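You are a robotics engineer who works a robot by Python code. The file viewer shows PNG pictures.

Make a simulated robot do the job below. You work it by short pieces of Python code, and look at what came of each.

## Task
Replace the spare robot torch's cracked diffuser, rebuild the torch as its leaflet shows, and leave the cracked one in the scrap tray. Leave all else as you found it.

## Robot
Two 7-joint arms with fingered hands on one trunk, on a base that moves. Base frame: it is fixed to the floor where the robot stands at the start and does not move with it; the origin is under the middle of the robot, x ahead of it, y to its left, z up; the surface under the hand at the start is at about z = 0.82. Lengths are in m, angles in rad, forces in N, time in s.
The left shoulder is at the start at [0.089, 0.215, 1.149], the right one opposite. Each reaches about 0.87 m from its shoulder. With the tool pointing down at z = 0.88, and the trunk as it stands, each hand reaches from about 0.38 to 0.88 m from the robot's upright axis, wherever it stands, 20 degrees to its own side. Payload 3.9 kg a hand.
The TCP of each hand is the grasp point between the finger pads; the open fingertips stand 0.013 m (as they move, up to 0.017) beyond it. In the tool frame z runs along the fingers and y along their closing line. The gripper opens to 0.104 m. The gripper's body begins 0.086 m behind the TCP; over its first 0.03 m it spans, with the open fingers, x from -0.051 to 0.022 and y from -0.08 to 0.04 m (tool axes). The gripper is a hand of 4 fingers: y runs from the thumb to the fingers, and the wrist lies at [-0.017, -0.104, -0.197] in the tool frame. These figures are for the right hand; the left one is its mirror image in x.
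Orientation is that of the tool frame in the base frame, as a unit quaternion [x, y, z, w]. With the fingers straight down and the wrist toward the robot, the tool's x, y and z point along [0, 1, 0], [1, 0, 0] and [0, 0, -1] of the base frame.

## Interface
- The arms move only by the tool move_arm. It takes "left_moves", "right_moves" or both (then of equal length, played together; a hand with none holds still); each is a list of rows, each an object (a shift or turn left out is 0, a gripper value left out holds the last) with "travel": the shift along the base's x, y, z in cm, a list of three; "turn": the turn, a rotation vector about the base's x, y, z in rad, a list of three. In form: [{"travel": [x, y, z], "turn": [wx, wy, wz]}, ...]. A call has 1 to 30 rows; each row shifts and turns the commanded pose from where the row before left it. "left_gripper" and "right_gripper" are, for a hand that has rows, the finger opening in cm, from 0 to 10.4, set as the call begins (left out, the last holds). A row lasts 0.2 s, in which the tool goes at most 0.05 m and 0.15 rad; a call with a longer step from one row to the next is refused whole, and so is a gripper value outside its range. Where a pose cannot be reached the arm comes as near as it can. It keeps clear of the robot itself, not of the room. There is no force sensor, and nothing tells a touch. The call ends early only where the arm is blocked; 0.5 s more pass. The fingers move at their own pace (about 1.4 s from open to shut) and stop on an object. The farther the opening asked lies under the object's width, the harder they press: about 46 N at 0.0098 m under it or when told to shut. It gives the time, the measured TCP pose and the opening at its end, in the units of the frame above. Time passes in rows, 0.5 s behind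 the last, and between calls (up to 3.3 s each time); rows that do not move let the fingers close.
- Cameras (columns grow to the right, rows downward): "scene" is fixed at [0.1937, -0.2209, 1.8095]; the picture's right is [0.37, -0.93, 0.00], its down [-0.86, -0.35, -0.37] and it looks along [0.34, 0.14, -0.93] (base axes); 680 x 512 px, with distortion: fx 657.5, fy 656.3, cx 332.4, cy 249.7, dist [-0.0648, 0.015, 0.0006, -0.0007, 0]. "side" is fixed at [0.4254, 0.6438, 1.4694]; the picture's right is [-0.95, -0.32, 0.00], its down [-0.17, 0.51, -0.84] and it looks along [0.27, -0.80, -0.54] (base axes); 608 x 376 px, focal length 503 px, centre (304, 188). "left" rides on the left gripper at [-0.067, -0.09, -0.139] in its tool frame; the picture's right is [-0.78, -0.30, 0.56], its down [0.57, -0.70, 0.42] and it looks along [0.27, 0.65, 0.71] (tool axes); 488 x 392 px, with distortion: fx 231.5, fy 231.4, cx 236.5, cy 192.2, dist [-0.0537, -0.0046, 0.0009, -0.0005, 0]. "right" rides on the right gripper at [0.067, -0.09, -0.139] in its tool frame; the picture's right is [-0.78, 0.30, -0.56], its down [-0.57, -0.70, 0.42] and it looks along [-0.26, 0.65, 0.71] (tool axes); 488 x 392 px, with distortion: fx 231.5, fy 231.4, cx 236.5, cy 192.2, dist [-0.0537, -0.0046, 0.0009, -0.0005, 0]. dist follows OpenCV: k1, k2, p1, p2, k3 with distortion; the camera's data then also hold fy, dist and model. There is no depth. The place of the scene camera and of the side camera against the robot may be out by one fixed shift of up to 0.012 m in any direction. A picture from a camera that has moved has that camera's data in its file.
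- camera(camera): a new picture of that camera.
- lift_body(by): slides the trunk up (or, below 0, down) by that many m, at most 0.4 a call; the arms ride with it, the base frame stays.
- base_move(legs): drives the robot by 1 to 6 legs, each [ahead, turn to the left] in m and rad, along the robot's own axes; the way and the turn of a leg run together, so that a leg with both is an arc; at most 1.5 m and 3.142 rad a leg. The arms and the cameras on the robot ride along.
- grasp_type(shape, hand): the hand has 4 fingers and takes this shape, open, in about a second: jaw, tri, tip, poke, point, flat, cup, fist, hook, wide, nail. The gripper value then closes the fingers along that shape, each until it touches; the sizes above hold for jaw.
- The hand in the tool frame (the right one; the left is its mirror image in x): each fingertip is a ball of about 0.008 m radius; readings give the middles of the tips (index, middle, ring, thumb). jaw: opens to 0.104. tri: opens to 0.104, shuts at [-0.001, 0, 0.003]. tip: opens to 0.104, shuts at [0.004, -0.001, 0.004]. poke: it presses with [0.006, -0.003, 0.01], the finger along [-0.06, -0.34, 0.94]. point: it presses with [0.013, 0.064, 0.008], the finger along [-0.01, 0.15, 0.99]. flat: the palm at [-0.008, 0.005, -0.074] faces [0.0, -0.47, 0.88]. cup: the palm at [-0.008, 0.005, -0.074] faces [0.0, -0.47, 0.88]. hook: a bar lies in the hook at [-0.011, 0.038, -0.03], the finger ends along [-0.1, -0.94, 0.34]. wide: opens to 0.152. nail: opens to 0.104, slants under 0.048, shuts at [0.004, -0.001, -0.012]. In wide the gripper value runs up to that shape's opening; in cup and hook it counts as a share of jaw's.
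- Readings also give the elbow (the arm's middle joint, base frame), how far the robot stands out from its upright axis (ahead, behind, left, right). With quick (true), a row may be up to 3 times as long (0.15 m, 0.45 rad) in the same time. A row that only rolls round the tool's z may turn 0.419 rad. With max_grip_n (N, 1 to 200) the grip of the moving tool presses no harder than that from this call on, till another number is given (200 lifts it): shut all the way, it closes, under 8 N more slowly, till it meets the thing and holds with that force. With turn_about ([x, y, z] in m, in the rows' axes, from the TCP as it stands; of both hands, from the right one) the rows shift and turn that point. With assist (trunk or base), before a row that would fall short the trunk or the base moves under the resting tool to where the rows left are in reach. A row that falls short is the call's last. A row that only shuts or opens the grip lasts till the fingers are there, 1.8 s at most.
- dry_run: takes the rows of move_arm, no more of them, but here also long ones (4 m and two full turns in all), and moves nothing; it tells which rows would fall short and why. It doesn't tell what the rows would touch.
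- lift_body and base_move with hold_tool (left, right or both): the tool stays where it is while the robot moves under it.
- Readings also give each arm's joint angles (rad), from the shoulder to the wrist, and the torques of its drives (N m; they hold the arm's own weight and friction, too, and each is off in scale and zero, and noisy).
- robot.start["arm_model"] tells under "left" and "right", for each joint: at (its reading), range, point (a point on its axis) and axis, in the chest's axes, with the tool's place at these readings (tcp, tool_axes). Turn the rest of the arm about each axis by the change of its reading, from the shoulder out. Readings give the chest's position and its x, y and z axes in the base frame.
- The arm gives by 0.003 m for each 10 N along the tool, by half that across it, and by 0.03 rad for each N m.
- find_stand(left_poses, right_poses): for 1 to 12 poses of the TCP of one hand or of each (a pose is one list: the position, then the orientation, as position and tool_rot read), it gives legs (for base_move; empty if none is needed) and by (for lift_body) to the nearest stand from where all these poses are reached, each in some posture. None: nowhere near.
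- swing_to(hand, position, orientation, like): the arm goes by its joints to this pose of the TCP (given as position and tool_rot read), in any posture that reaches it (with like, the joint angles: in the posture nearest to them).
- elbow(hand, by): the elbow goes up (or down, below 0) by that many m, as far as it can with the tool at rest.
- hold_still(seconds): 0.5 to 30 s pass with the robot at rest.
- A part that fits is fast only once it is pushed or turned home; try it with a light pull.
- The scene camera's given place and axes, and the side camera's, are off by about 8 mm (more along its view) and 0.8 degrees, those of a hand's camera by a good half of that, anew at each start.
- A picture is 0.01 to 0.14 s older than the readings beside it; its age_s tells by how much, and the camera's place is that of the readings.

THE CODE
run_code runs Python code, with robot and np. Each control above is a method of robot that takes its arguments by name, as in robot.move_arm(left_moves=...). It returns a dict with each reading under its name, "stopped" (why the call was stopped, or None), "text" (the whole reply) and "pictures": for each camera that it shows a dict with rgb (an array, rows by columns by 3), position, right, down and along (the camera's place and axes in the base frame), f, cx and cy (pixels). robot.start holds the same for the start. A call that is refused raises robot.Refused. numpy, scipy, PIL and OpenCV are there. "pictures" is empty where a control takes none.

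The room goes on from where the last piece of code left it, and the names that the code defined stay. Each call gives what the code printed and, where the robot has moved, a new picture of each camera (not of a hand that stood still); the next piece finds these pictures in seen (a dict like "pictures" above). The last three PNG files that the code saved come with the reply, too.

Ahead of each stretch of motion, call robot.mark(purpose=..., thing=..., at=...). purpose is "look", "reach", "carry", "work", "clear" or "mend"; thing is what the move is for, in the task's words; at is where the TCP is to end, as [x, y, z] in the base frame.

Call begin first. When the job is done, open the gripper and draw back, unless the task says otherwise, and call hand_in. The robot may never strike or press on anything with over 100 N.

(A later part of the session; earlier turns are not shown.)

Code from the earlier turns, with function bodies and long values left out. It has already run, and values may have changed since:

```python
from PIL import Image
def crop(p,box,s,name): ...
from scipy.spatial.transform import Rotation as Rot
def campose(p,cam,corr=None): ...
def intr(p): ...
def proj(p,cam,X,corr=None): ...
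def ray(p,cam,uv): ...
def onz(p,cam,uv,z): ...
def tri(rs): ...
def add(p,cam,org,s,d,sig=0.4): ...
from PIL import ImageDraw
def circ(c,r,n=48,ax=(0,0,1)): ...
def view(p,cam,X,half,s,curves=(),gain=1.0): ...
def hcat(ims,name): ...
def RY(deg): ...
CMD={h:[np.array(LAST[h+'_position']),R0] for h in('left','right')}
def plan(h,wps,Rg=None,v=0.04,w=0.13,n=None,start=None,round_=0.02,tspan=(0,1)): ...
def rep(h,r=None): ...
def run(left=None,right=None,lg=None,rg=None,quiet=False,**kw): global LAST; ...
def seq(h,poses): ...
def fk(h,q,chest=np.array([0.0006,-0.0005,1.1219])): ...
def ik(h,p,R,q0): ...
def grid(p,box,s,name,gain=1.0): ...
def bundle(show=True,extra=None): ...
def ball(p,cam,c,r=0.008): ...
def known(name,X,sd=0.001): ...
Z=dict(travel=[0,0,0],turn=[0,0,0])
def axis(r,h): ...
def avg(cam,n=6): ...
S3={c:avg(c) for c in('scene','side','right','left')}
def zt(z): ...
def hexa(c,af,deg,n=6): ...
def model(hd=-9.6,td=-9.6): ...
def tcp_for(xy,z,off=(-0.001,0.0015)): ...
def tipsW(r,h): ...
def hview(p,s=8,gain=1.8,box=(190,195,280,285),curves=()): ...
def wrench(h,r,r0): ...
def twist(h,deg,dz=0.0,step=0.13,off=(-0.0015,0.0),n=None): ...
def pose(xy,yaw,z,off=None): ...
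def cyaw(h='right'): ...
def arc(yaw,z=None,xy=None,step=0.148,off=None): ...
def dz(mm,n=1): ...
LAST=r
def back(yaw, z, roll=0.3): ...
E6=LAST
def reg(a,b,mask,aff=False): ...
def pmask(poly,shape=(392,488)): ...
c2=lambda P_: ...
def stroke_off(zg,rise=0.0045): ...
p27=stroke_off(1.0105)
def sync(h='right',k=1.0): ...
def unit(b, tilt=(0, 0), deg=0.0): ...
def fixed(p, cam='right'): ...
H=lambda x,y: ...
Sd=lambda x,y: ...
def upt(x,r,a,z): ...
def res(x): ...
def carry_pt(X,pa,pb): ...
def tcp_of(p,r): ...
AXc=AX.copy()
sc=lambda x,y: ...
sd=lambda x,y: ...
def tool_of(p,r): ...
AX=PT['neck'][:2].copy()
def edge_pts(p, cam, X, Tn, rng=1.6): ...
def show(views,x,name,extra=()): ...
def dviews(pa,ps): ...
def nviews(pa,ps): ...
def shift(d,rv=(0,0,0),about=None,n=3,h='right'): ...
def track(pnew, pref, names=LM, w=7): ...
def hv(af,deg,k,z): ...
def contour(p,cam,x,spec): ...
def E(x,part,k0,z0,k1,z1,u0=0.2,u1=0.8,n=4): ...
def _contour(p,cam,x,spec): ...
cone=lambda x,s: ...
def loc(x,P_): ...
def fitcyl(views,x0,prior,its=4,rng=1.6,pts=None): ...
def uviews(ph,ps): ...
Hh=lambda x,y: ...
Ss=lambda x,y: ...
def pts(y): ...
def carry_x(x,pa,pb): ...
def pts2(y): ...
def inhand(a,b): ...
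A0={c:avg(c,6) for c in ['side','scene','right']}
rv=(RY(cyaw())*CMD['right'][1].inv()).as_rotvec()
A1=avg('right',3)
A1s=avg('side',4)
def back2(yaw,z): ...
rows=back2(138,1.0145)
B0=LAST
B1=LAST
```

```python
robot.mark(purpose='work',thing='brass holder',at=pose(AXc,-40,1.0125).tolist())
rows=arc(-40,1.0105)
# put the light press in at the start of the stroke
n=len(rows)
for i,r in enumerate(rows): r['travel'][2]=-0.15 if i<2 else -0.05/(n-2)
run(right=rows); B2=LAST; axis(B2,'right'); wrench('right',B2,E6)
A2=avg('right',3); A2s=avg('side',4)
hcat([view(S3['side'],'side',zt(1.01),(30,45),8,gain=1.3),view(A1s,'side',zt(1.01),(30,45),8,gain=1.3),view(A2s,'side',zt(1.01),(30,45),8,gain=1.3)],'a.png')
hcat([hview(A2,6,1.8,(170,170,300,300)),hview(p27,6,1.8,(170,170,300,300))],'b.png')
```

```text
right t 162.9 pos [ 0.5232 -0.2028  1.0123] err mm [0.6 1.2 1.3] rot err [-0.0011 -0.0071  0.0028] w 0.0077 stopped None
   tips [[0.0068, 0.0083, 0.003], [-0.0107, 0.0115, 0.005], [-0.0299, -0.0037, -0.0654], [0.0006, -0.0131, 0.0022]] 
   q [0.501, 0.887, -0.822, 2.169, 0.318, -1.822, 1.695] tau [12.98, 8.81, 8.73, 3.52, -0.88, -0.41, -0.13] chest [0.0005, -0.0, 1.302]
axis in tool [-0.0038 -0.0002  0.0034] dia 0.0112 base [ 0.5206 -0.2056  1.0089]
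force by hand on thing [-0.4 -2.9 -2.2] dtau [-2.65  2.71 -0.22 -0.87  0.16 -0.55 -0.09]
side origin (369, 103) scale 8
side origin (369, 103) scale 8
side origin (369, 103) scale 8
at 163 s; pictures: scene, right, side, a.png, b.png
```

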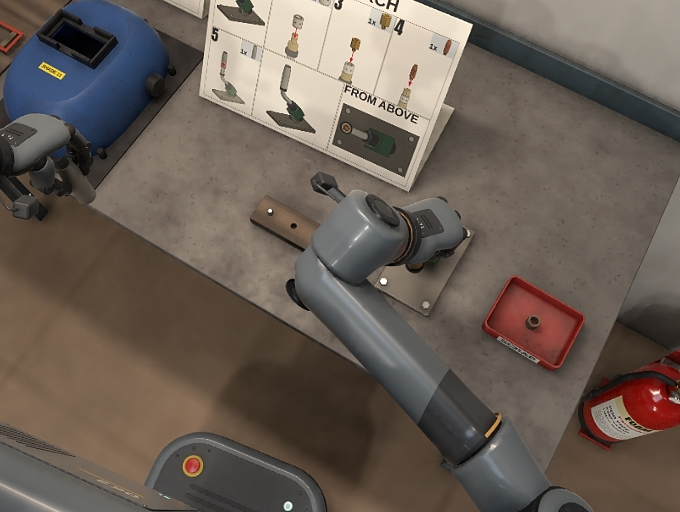

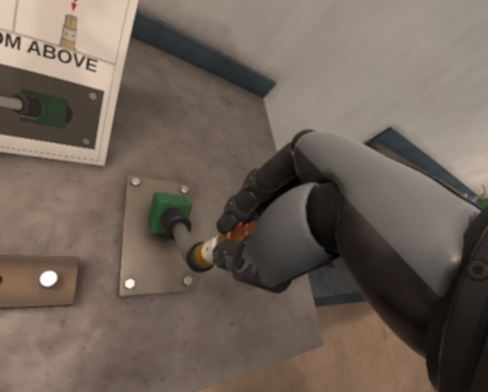

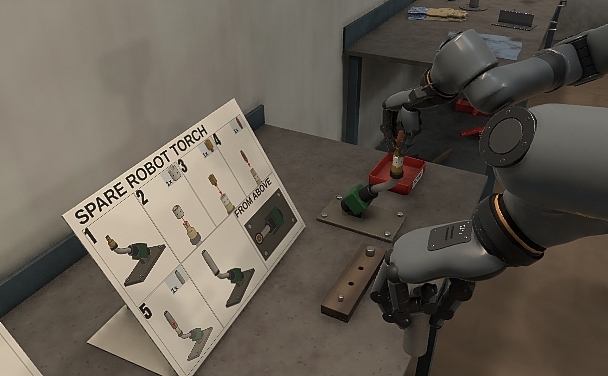

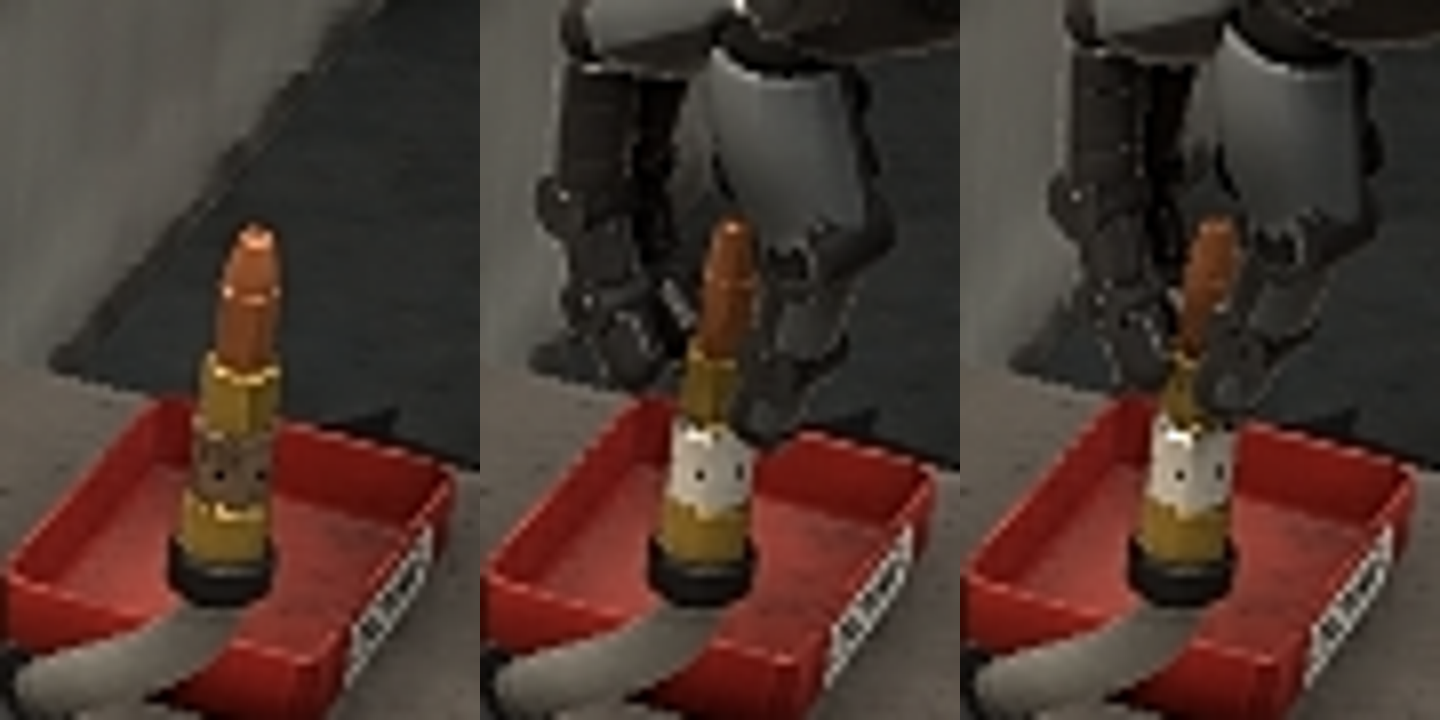

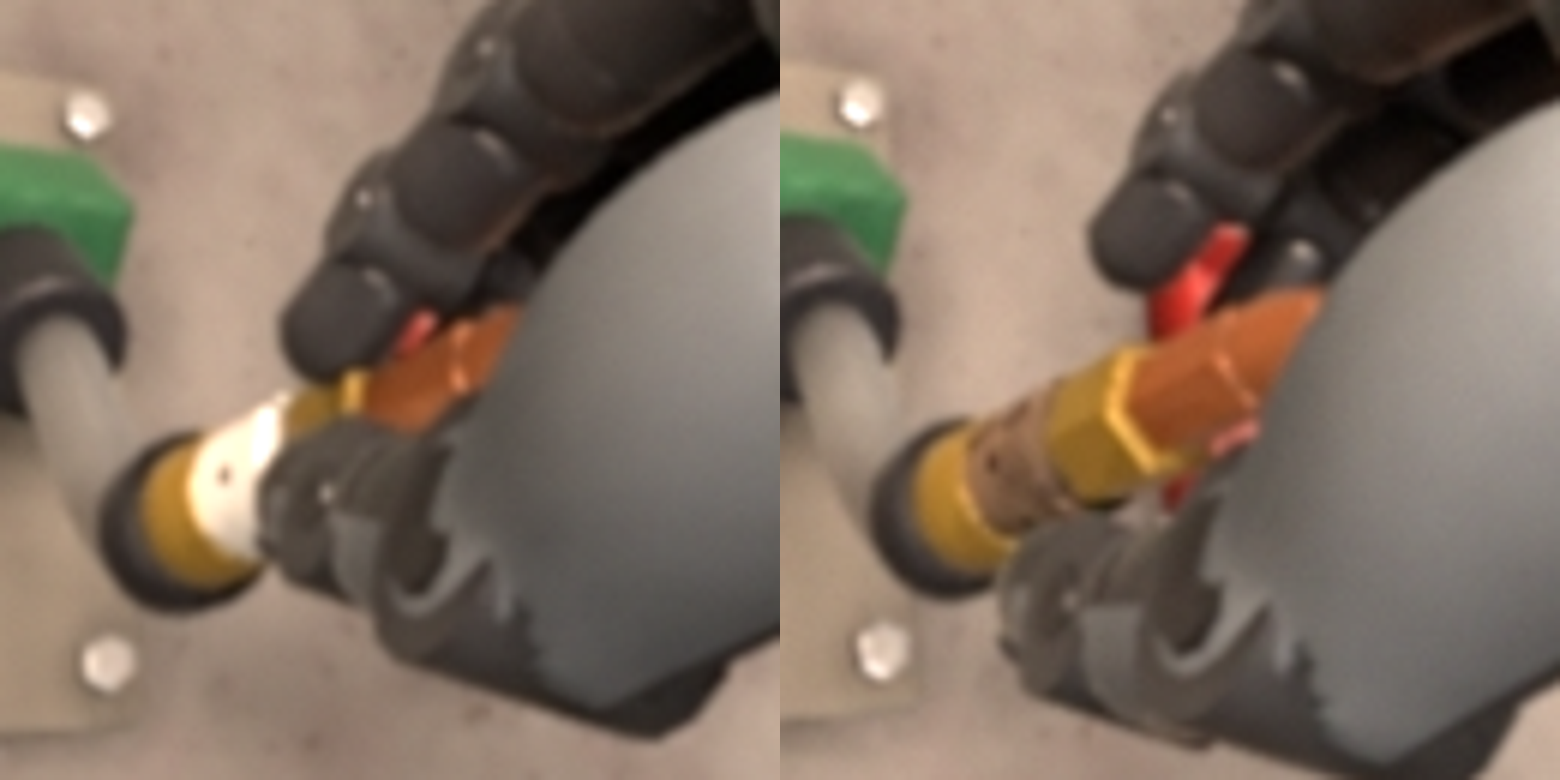

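```python
ST=[]
def stroke_on(zg,grip=20,to=-40,press=0.003):
    e=LAST['right_position'][2]-CMD['right'][0][2]
    run(right=dz(max(0.3,min(3,e*1000)))+[Z],rg=3.1,quiet=True)
    p=dict(right=avg('right',3),side=avg('side',4))
    run(right=back(138,zg),quiet=True); b0=LAST
    run(right=[Z],rg=0,max_grip_n=grip,quiet=True); b1=LAST; axis(b1,'right')
    rows=arc(to,zg-press); n=len(rows)
    for i,r in enumerate(rows): r['travel'][2]=-(press-0.0005)*50 if i<2 else -0.05/(n-2)
    run(right=rows); b2=LAST; axis(b2,'right'); wrench('right',b2,E6)
    print('dz',round(b2['right_position'][2]-b1['right_position'][2],4))
    ST.append(dict(p=p,b0=b0,b1=b1,b2=b2))
robot.mark(purpose='work',thing='brass holder',at=pose(AXc,-40,1.0105).tolist())
stroke_on(1.0125)
stroke_on(1.012)
A3s=avg('side',4)
hcat([view(q,'side',zt(1.015),(16,32),12,gain=1.5) for q in [S3['side'],A1s,ST[0]['p']['side'],ST[1]['p']['side'],A3s]],'a.png')
hcat([hview(q,6,1.8,(185,190,275,280)) for q in [A1,ST[0]['p']['right'],ST[1]['p']['right']]],'b.png')
```

```text
axis in tool [-0.0023 -0.0006  0.0036] dia 0.0142 base [ 0.5214 -0.2046  1.0097]
right t 173.0 pos [ 0.5228 -0.2028  1.011 ] err mm [0.2 1.2 1.5] rot err [ 0.0017 -0.0036 -0.0009] w 0.0082 stopped None
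   tips [[0.0077, 0.009, 0.0021], [-0.0107, 0.0115, 0.0029], [-0.0297, -0.0048, -0.0645], [0.0002, -0.0129, 0.0023]] 
   q [0.513, 0.899, -0.833, 2.171, 0.339, -1.817, 1.707] tau [12.88, 8.7, 8.4, 2.56, -0.83, -0.57, -0.15] chest [0.0014, 0.0011, 1.3013]
axis in tool [-0.0028  0.0004  0.0024] dia 0.0112 base [ 0.5213 -0.2052  1.0086]
force by hand on thing [ 0.3 -4.1 -3.8] dtau [-2.75  2.6  -0.55 -1.83  0.21 -0.71 -0.11]
dz -0.0023
axis in tool [-0.0031  0.0005  0.0035] dia 0.0123 base [ 0.5225 -0.2058  1.0073]
right t 182.8 pos [ 0.5238 -0.2031  1.0123] err mm [1.2 0.9 3.3] rot err [ 0.0034 -0.0073 -0.0035] w 0.0063 stopped None
   tips [[0.0062, 0.0082, 0.0039], [-0.011, 0.0122, 0.0032], [-0.0308, -0.0047, -0.064], [0.0006, -0.0132, 0.003]] 
   q [0.522, 0.915, -0.848, 2.175, 0.347, -1.808, 1.728] tau [13.3, 9.15, 8.82, 2.77, -0.98, -0.63, -0.13] chest [0.0011, 0.0025, 1.302]
axis in tool [-0.0049 -0.0003  0.0034] dia 0.0119 base [ 0.5204 -0.2066  1.0089]
force by hand on thing [ 0.2 -4.3 -2.6] dtau [-2.33  3.05 -0.13 -1.62  0.06 -0.77 -0.09]
dz 0.0015
side origin (383, 114) scale 12
side origin (383, 114) scale 12
side origin (383, 114) scale 12
side origin (383, 114) scale 12
side origin (383, 114) scale 12
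at 183 s; pictures: scene, side, a.png, b.png
```

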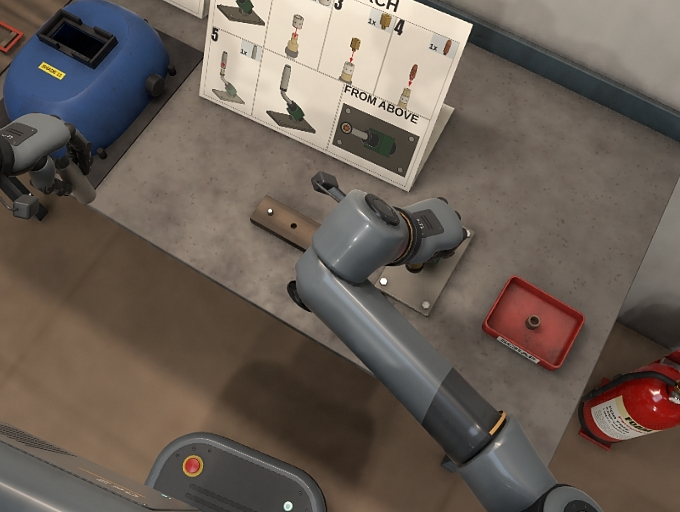

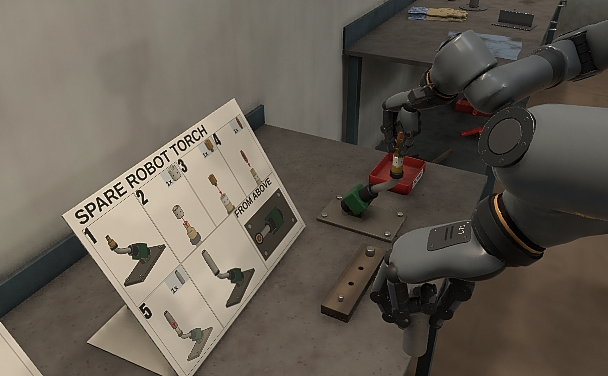

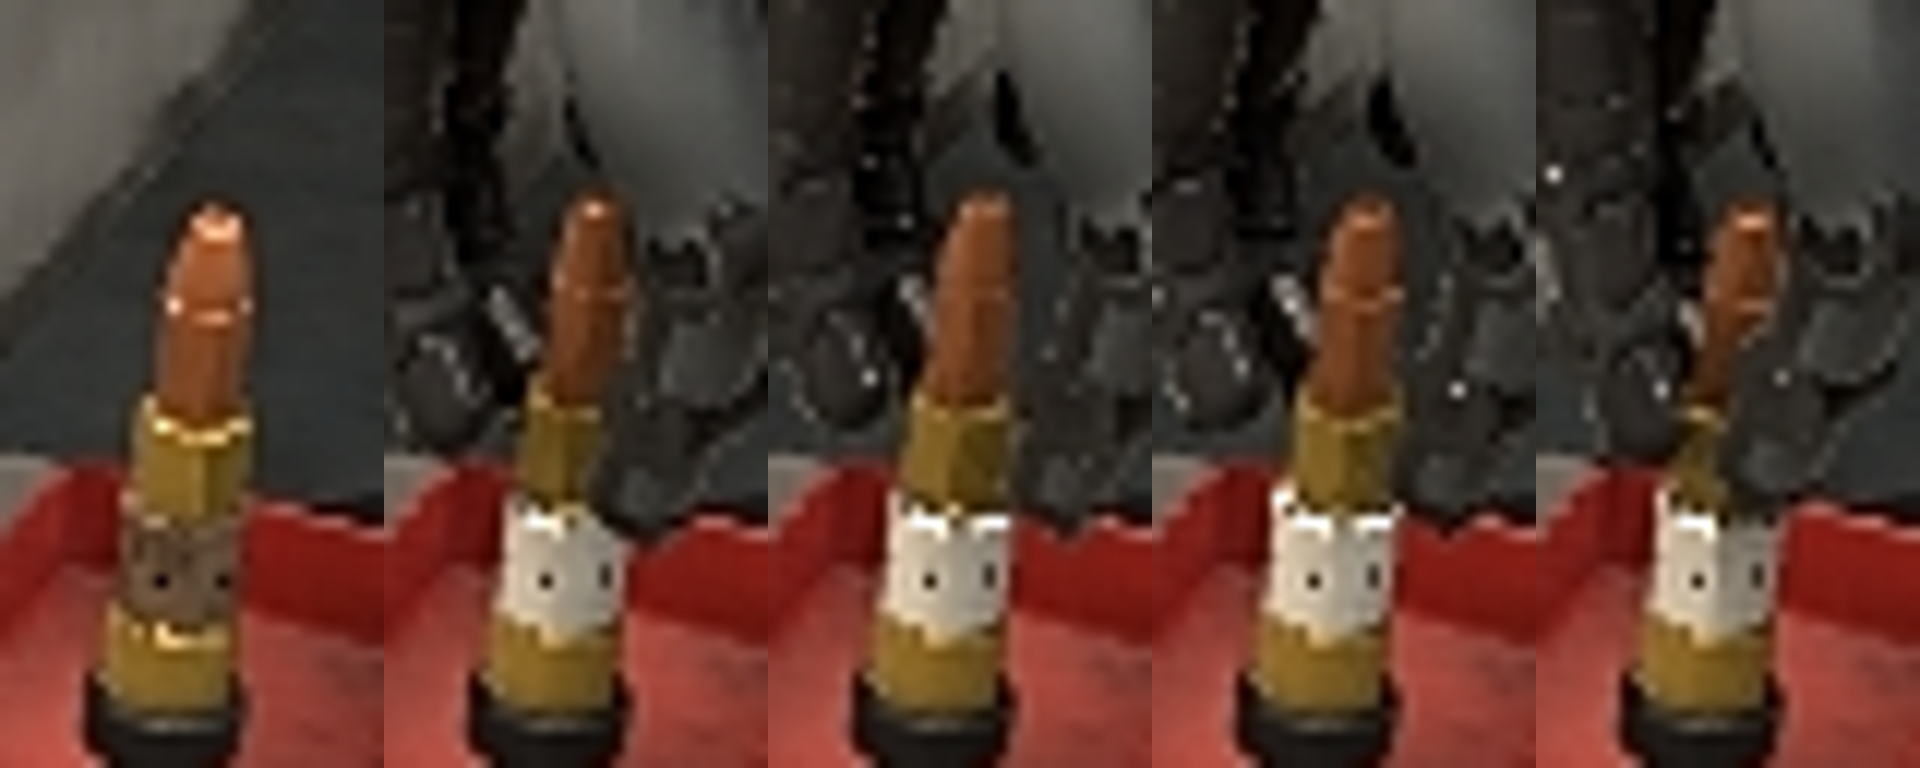

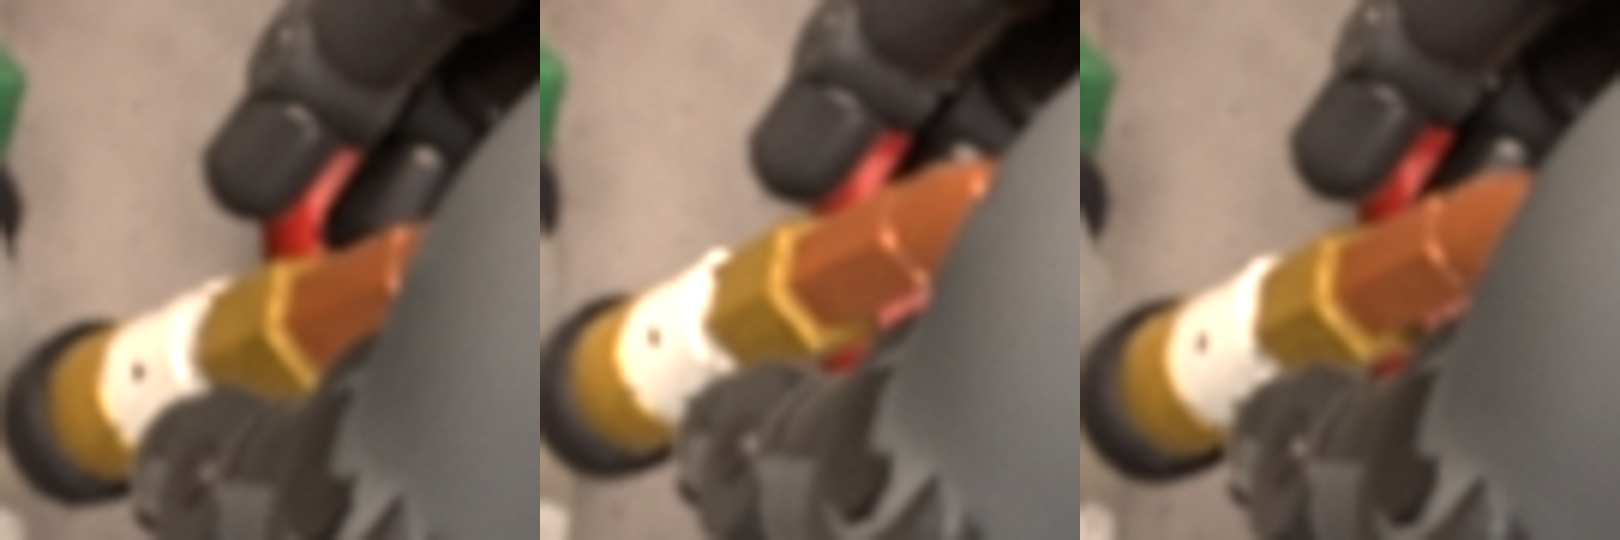

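```python
robot.mark(purpose='work',thing='brass holder',at=pose(AXc,-40,1.0095).tolist())
stroke_on(1.011,press=0.002)
stroke_on(1.0105,press=0.002)
A4s=avg('side',4)
hcat([view(q,'side',zt(1.015),(16,32),12,gain=1.5) for q in [S3['side'],ST[1]['p']['side'],ST[2]['p']['side'],ST[3]['p']['side'],A4s]],'a.png')
hcat([hview(q,6,1.8,(185,190,275,280)) for q in [ST[1]['p']['right'],ST[2]['p']['right'],ST[3]['p']['right']]],'b.png')
```

```text
axis in tool [-0.0033 -0.0001  0.0036] dia 0.015 base [ 0.5217 -0.2049  1.0086]
right t 192.9 pos [ 0.5231 -0.2019  1.0104] err mm [0.5 2.1 1.4] rot err [ 0.0007 -0.0063  0.001 ] w 0.0099 stopped None
   tips [[0.0068, 0.0074, 0.003], [-0.0107, 0.0119, 0.0029], [-0.0301, -0.0044, -0.0649], [-0.0005, -0.013, 0.0019]] 
   q [0.545, 0.934, -0.874, 2.176, 0.367, -1.798, 1.745] tau [15.77, 10.7, 10.65, 2.41, -1.57, -0.44, -0.02] chest [0.0012, 0.0014, 1.3019]
axis in tool [-0.0045 -0.0001  0.0026] dia 0.011 base [ 0.5202 -0.2053  1.0078]
force by hand on thing [ 3.  -4.9 -0.7] dtau [ 0.14  4.6   1.7  -1.98 -0.53 -0.58  0.02]
dz -0.0018
axis in tool [-0.0026  0.001   0.0036] dia 0.0125 base [ 0.5227 -0.2055  1.0072]
right t 202.9 pos [ 0.5221 -0.2038  1.0108] err mm [-0.5  0.2  2.3] rot err [ 0.006  -0.0082 -0.0017] w 0.0088 stopped None
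   tips [[0.008, 0.0105, 0.0035], [-0.0106, 0.0111, 0.0031], [-0.03, -0.0039, -0.0639], [-0.0008, -0.0114, 0.0019]] 
   q [0.553, 0.956, -0.885, 2.19, 0.386, -1.791, 1.766] tau [16.73, 7.69, 10.68, 3.31, -1.51, 0.34, 0.13] chest [-0.0001, -0.0001, 1.2997]
axis in tool [-0.0016  0.0016  0.0028] dia 0.0101 base [ 0.5223 -0.2061  1.008 ]
force by hand on thing [ 4.1 -1.1 -0.3] dtau [ 1.1   1.59  1.73 -1.08 -0.47  0.2   0.17]
dz 0.0
side origin (383, 114) scale 12
side origin (383, 114) scale 12
side origin (383, 114) scale 12
side origin (383, 114) scale 12
side origin (383, 114) scale 12
at 203 s; pictures: scene, side, a.png, b.png
```

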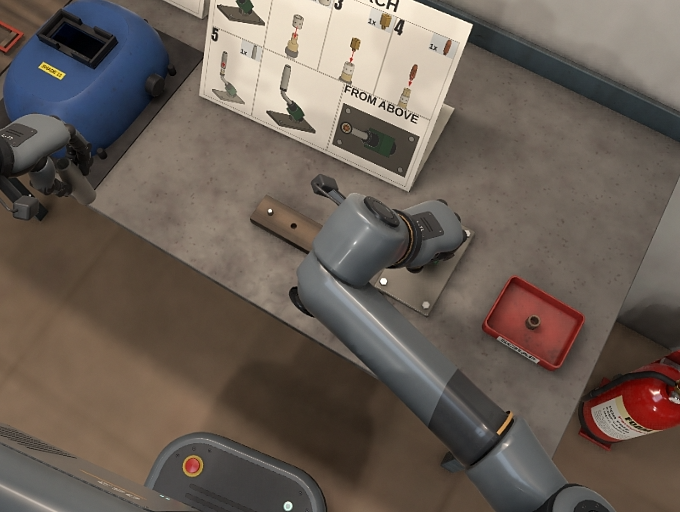

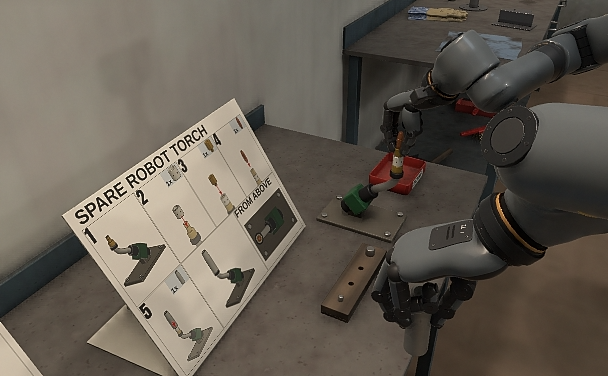

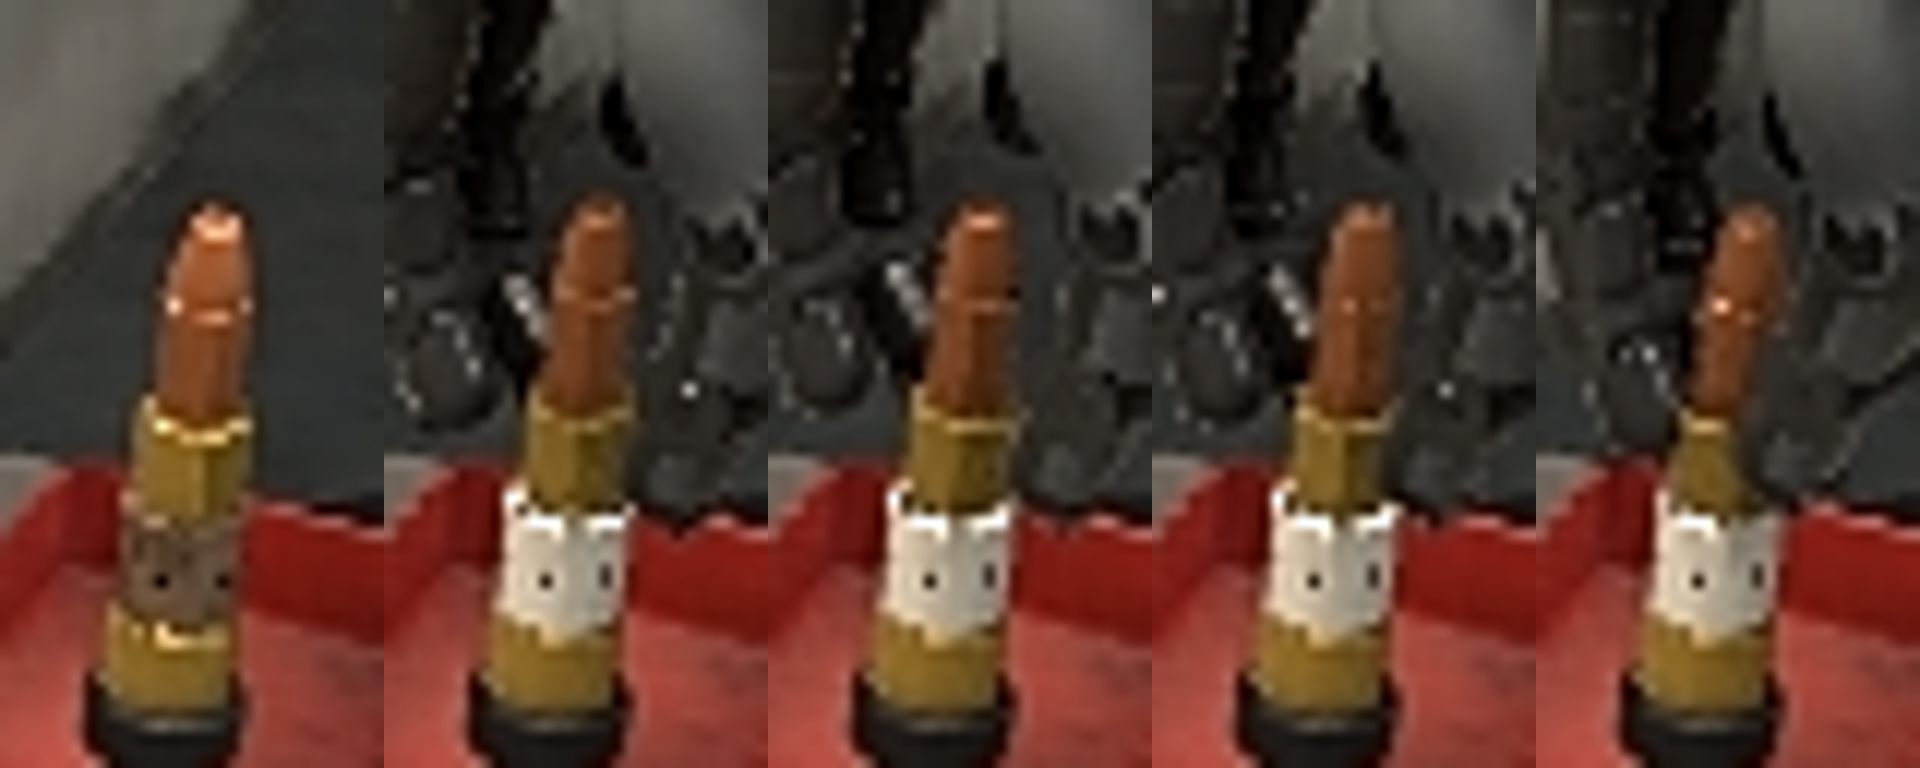

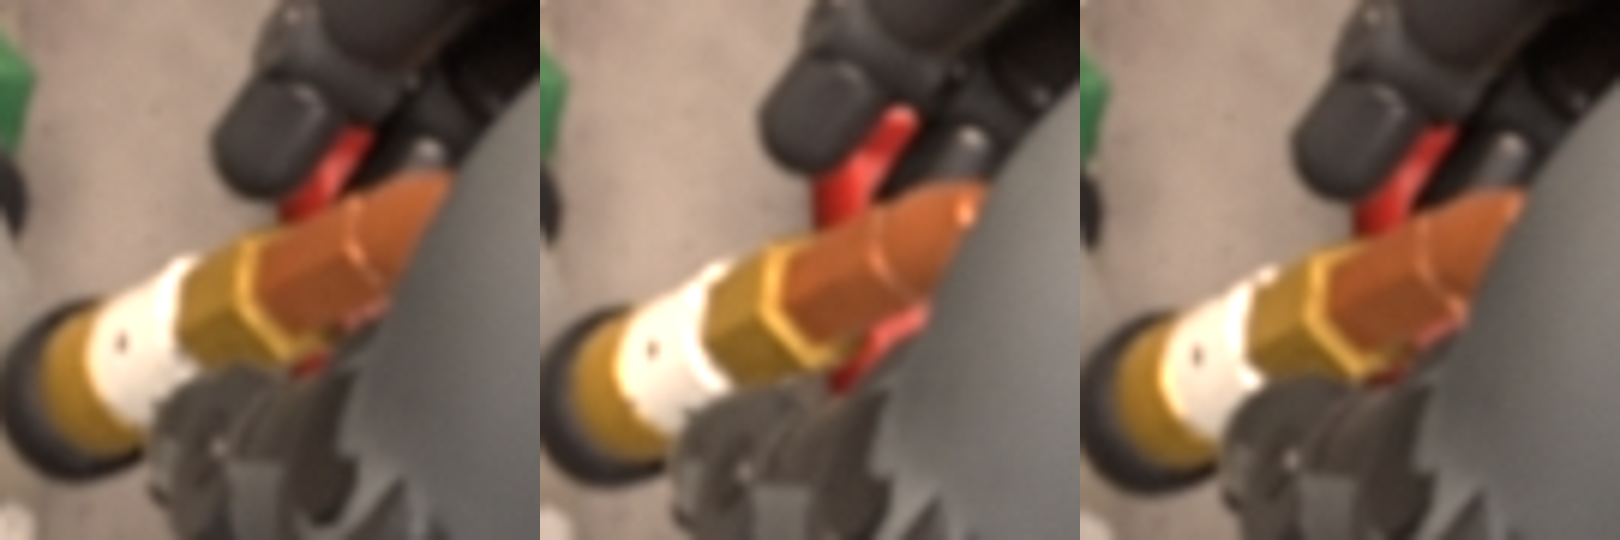

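```python
robot.mark(purpose='work',thing='brass holder',at=pose(AXc,50,1.0095).tolist())
e=LAST['right_position'][2]-CMD['right'][0][2]
run(right=dz(max(0.3,min(3,e*1000)))+[Z],rg=3.1,quiet=True)
C0=dict(right=avg('right',3),side=avg('side',4))
run(right=back(138,1.010)); c0=LAST; C1o=avg('right',3)
run(right=[Z],rg=0,max_grip_n=30); c1=LAST; axis(c1,'right'); C1=avg('right',3)
run(right=arc(50,1.009)); c2=LAST; axis(c2,'right'); C2=avg('right',3); C2s=avg('side',4)
hcat([hview(q,6,1.8,(185,190,275,280)) for q in [C0['right'],C1o]],'a.png')
hcat([hview(q,6,2.2,(185,190,275,280)) for q in [C1,C2]],'b.png')
hcat([view(q,'side',zt(1.015),(16,32),12,gain=1.5) for q in [S3['side'],ST[3]['p']['side'],C0['side'],C2s]],'c.png')
```

```text
right t 206.8 pos [ 0.5205 -0.2086  1.0116] err mm [-0.4 -1.2  1.6] rot err [ 0.0045 -0.0002  0.0072] w 0.0302 stopped None
   tips [[0.0092, 0.0232, 0.0042], [-0.0108, 0.0225, 0.0031], [-0.0298, -0.007, -0.0544], [-0.0004, -0.0238, 0.0033]] 
   q [0.932, 0.97, -0.864, 1.529, 1.948, -1.716, -1.696] tau [21.71, 9.83, 10.38, 1.3, -0.13, 0.05, 0.02] chest [0.0001, -0.0001, 1.3038]
right t 208.5 pos [ 0.5206 -0.2076  1.0095] err mm [-0.3 -0.2 -0.5] rot err [0.001  0.0026 0.0028] w 0.0053 stopped None
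   tips [[0.0085, 0.009, 0.0054], [-0.0113, 0.0109, 0.0048], [-0.0296, -0.0066, -0.0596], [0.0004, -0.0116, 0.0018]] 
   q [0.932, 0.969, -0.866, 1.525, 1.948, -1.717, -1.695] tau [23.1, 9.49, 11.12, 1.64, -0.19, 0.18, -0.06] chest [0.0002, -0.0, 1.3038]
axis in tool [-0.0022  0.0013  0.004 ] dia 0.0104 base [ 0.5211 -0.2051  1.0055]
right t 211.2 pos [ 0.52   -0.2049  1.011 ] err mm [-0.1  0.   2. ] rot err [ 0.0051  0.0024 -0.0023] w 0.0051 stopped None
   tips [[0.0075, 0.0087, 0.0049], [-0.01, 0.0099, 0.0033], [-0.0299, -0.0039, -0.0645], [0.0007, -0.0122, 0.0019]] 
   q [0.635, 1.433, -0.883, 2.159, 1.368, -0.726, 0.0] tau [16.79, 13.46, 12.96, -0.2, -1.2, 1.16, -0.03] chest [-0.0001, -0.0003, 1.302]
axis in tool [-0.0019  0.0002  0.0034] dia 0.0093 base [ 0.5215 -0.2059  1.0076]
side origin (383, 114) scale 12
side origin (383, 114) scale 12
side origin (383, 114) scale 12
side origin (383, 114) scale 12
at 211 s; pictures: scene, right, side, a.png, b.png, c.png
```

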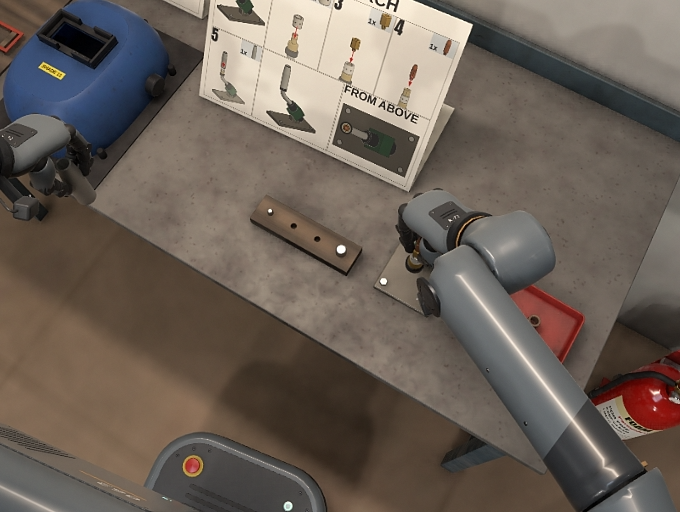

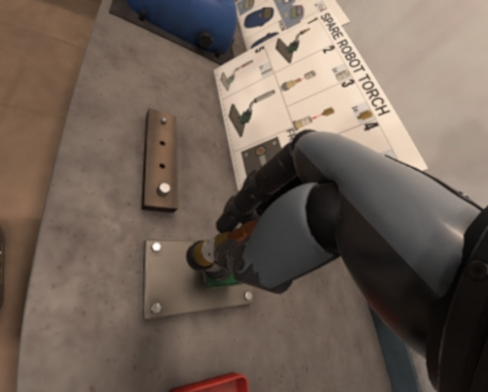

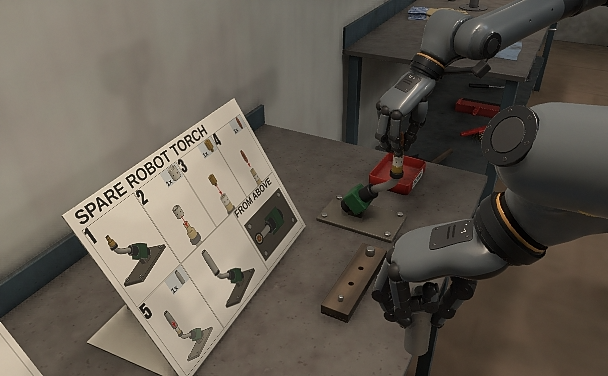

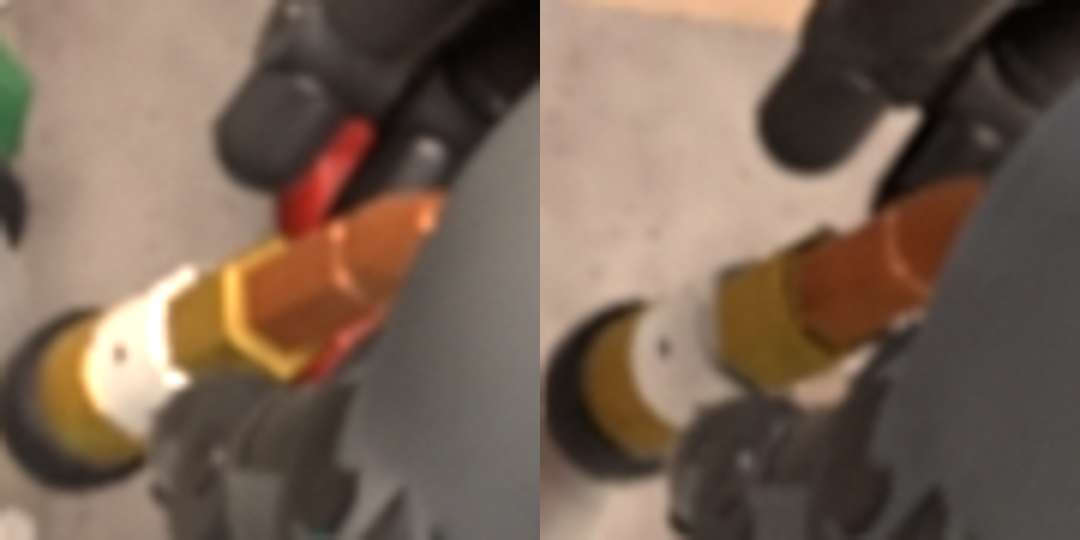

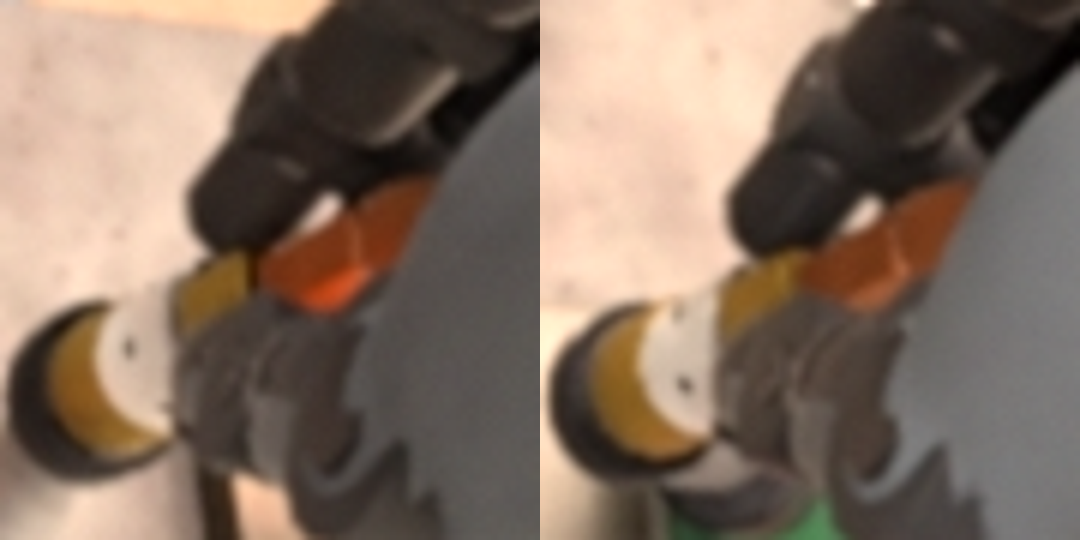

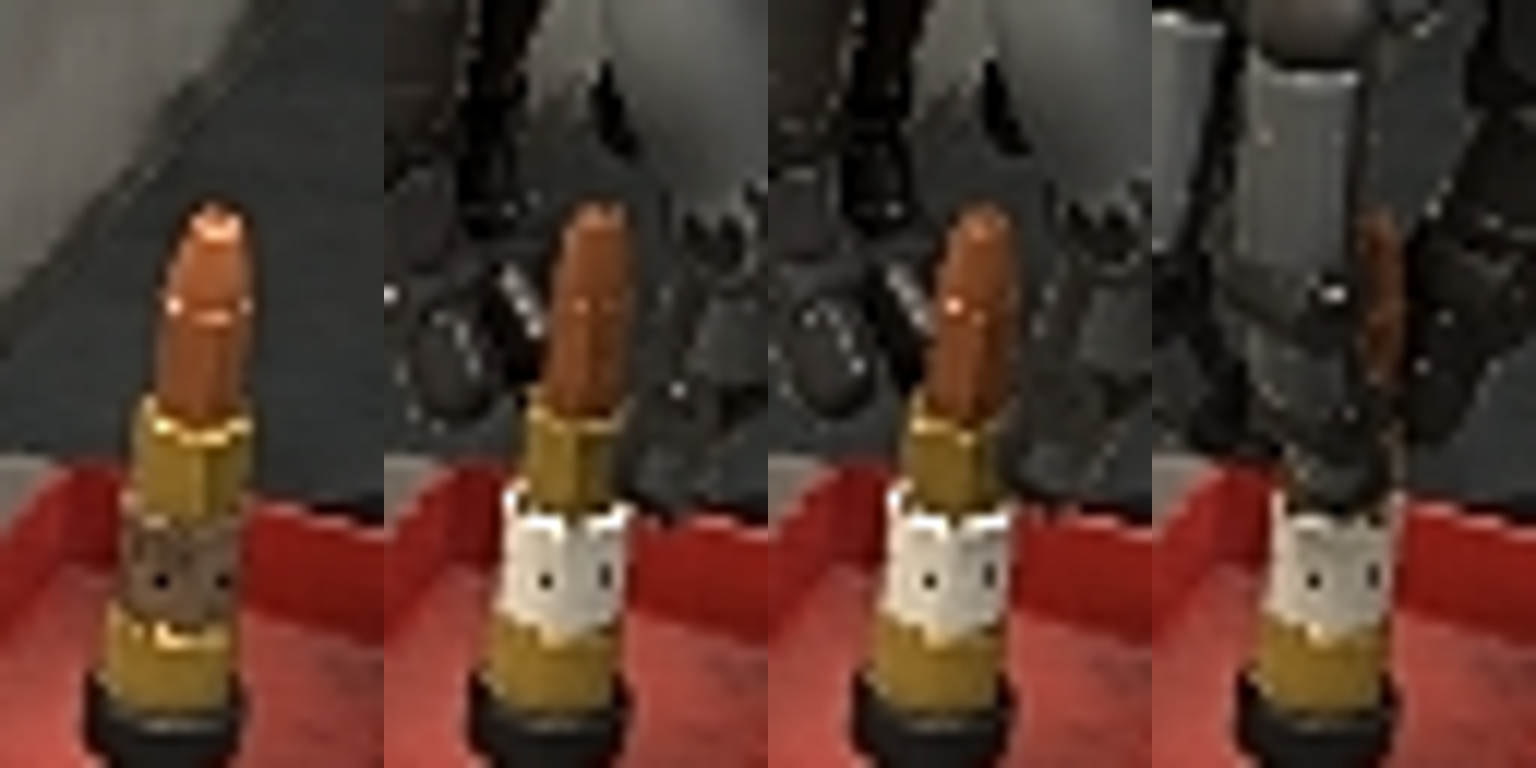

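```python
def hexpts(z,af,ang,c=None,n=8):
    c=AX if c is None else c
    R=af/2/np.cos(np.pi/6); a=np.radians(ang+30+60*np.arange(7)); V=np.c_[c[0]+R*np.cos(a),c[1]+R*np.sin(a),np.full(7,z)]
    return np.vstack([np.linspace(V[i],V[i+1],n,endpoint=False) for i in range(6)])
def ov(p,ang,dzz=0,gain=1.8,s=9,box=(190,205,270,280),sh=(0,0)):
    im=Image.fromarray(np.clip(p['rgb'].astype(float)*gain,0,255).astype(np.uint8)).crop(box); im=im.resize((im.width*s,im.height*s),Image.BICUBIC)
    d=ImageDraw.Draw(im)
    if ang is not None:
        for c in [circ(zt(0.961),0.0135,32),circ(zt(0.9745),0.0105,24),hexpts(1.0105+dzz,0.0156,ang),hexpts(1.030+dzz,0.011,ang)]:
            for z in (proj(p,'right',np.atleast_2d(c))+sh-box[:2]+0.5)*s: d.ellipse([z[0]-1,z[1]-1,z[0]+1,z[1]+1],fill=(0,255,255))
    return im
print(AX)
hcat([ov(C0['right'],20.4),ov(C1o,20.4,gain=2.4)],'a.png')
hcat([ov(C1,None,gain=2.8),ov(C2,None,gain=2.4)],'b.png')
for s in ST: print(np.array(s['b1']['right_fingertips'])[[0,1,3],:2].ravel()*1000, np.array(s['b2']['right_fingertips'])[[0,1,3],:2].ravel()*1000, s['b2']['right_joint torques'])
```

```text
[ 0.5219 -0.2058]
[  8.1  10.4 -11.3  11.5  -0.2 -15.5] [  7.7   9.  -10.7  11.5   0.2 -12.9] [12.88, 8.7, 8.4, 2.56, -0.83, -0.57, -0.15]
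[  8.1   9.1 -11.   12.2   0.6 -13.2] [  6.2   8.2 -11.   12.2   0.6 -13.2] [13.3, 9.15, 8.82, 2.77, -0.98, -0.63, -0.13]
[  8.3  10.2 -11.1  13.3   0.4 -15.1] [  6.8   7.4 -10.7  11.9  -0.5 -13. ] [15.77, 10.7, 10.65, 2.41, -1.57, -0.44, -0.02]
[  8.   10.5 -11.6  12.1   0.4 -12.9] [  8.   10.5 -10.6  11.1  -0.8 -11.4] [16.73, 7.69, 10.68, 3.31, -1.51, 0.34, 0.13]
at 211 s; pictures: a.png, b.png
```

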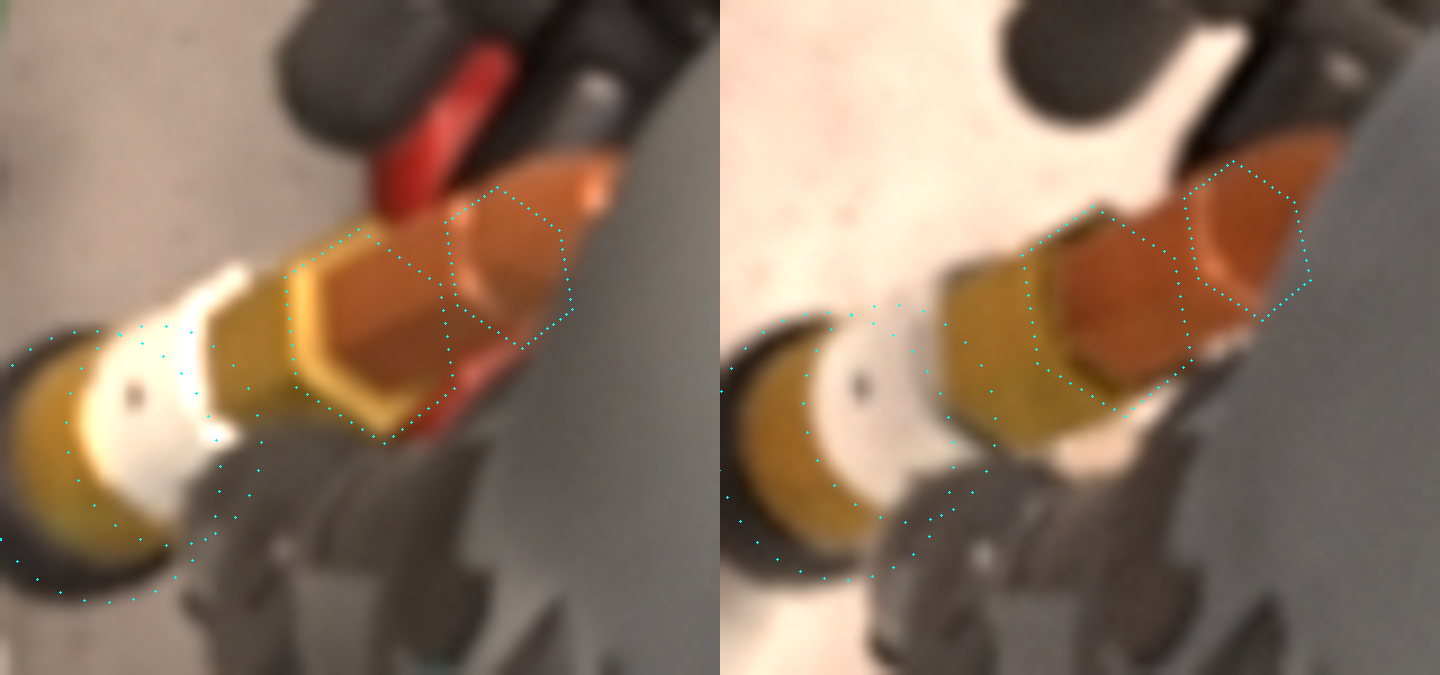

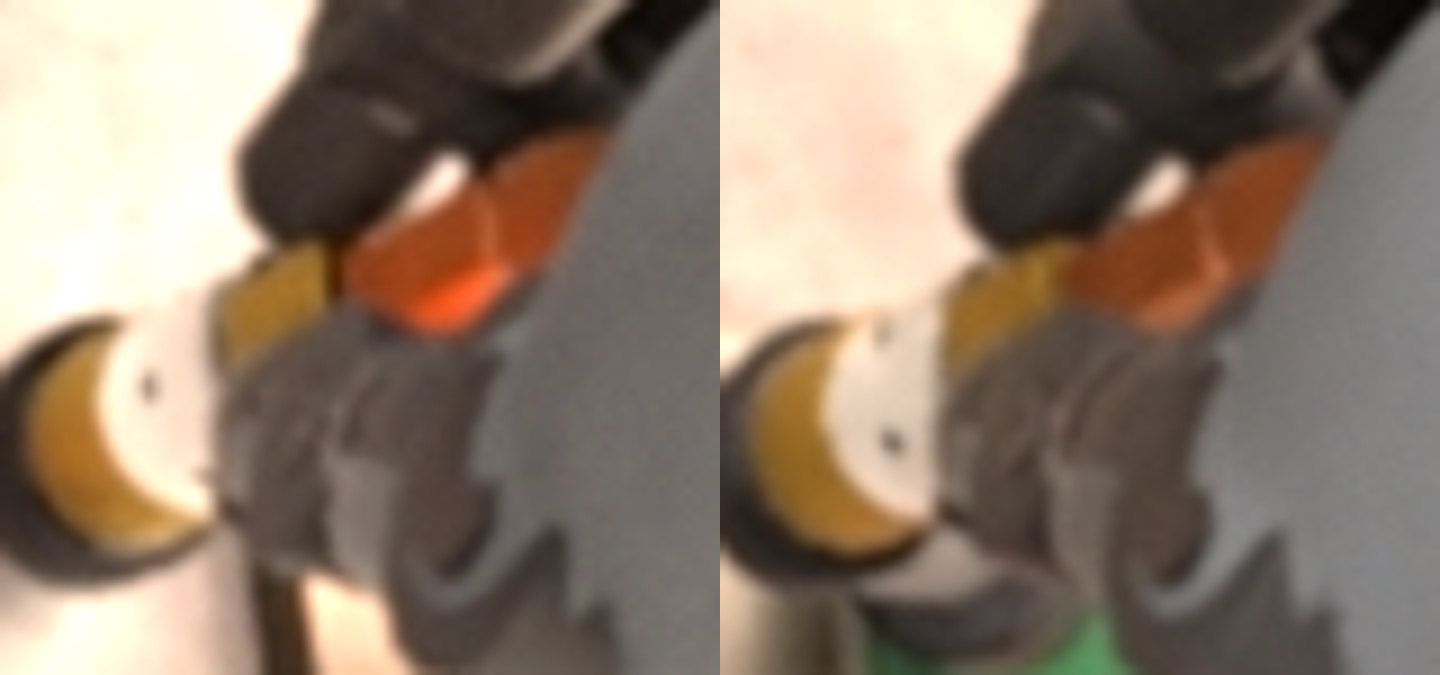

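```python
robot.mark(purpose='work',thing='brass holder',at=pose(AXc,-30,1.0095).tolist())
run(right=arc(-30,1.0085,step=0.12)); c3=LAST; axis(c3,'right'); C3=avg('right',3); C3s=avg('side',4); wrench('right',c3,E6)
hcat([ov(C2,None,gain=2.4),ov(C3,20.4,gain=2.0)],'b.png')
hcat([view(q,'side',zt(1.015),(16,32),12,gain=1.5) for q in [S3['side'],C0['side'],C3s]],'c.png')
```

```text
right t 214.1 pos [ 0.5263 -0.2032  1.0118] err mm [4.1 0.7 3.3] rot err [ 0.0057 -0.0059  0.0045] w 0.0038 stopped None
   tips [[0.0069, 0.0045, 0.0038], [-0.0104, 0.0088, 0.0031], [-0.0299, -0.0039, -0.0645], [0.0089, -0.0001, -0.0026]] 
   q [0.559, 1.056, -0.906, 2.225, 0.417, -1.623, 1.653] tau [12.63, 10.23, 8.64, 4.03, -0.47, -0.57, -0.28] chest [0.0024, 0.0011, 1.3021]
axis in tool [-0.0042 -0.003   0.0014] dia 0.0108 base [ 0.5216 -0.2053  1.0103]
force by hand on thing [-3.1 -2.9 -1.4] dtau [-3.    4.13 -0.31 -0.36  0.57 -0.71 -0.24]
side origin (383, 114) scale 12
side origin (383, 114) scale 12
side origin (383, 114) scale 12
at 214 s; pictures: scene, right, side, b.png, c.png
```

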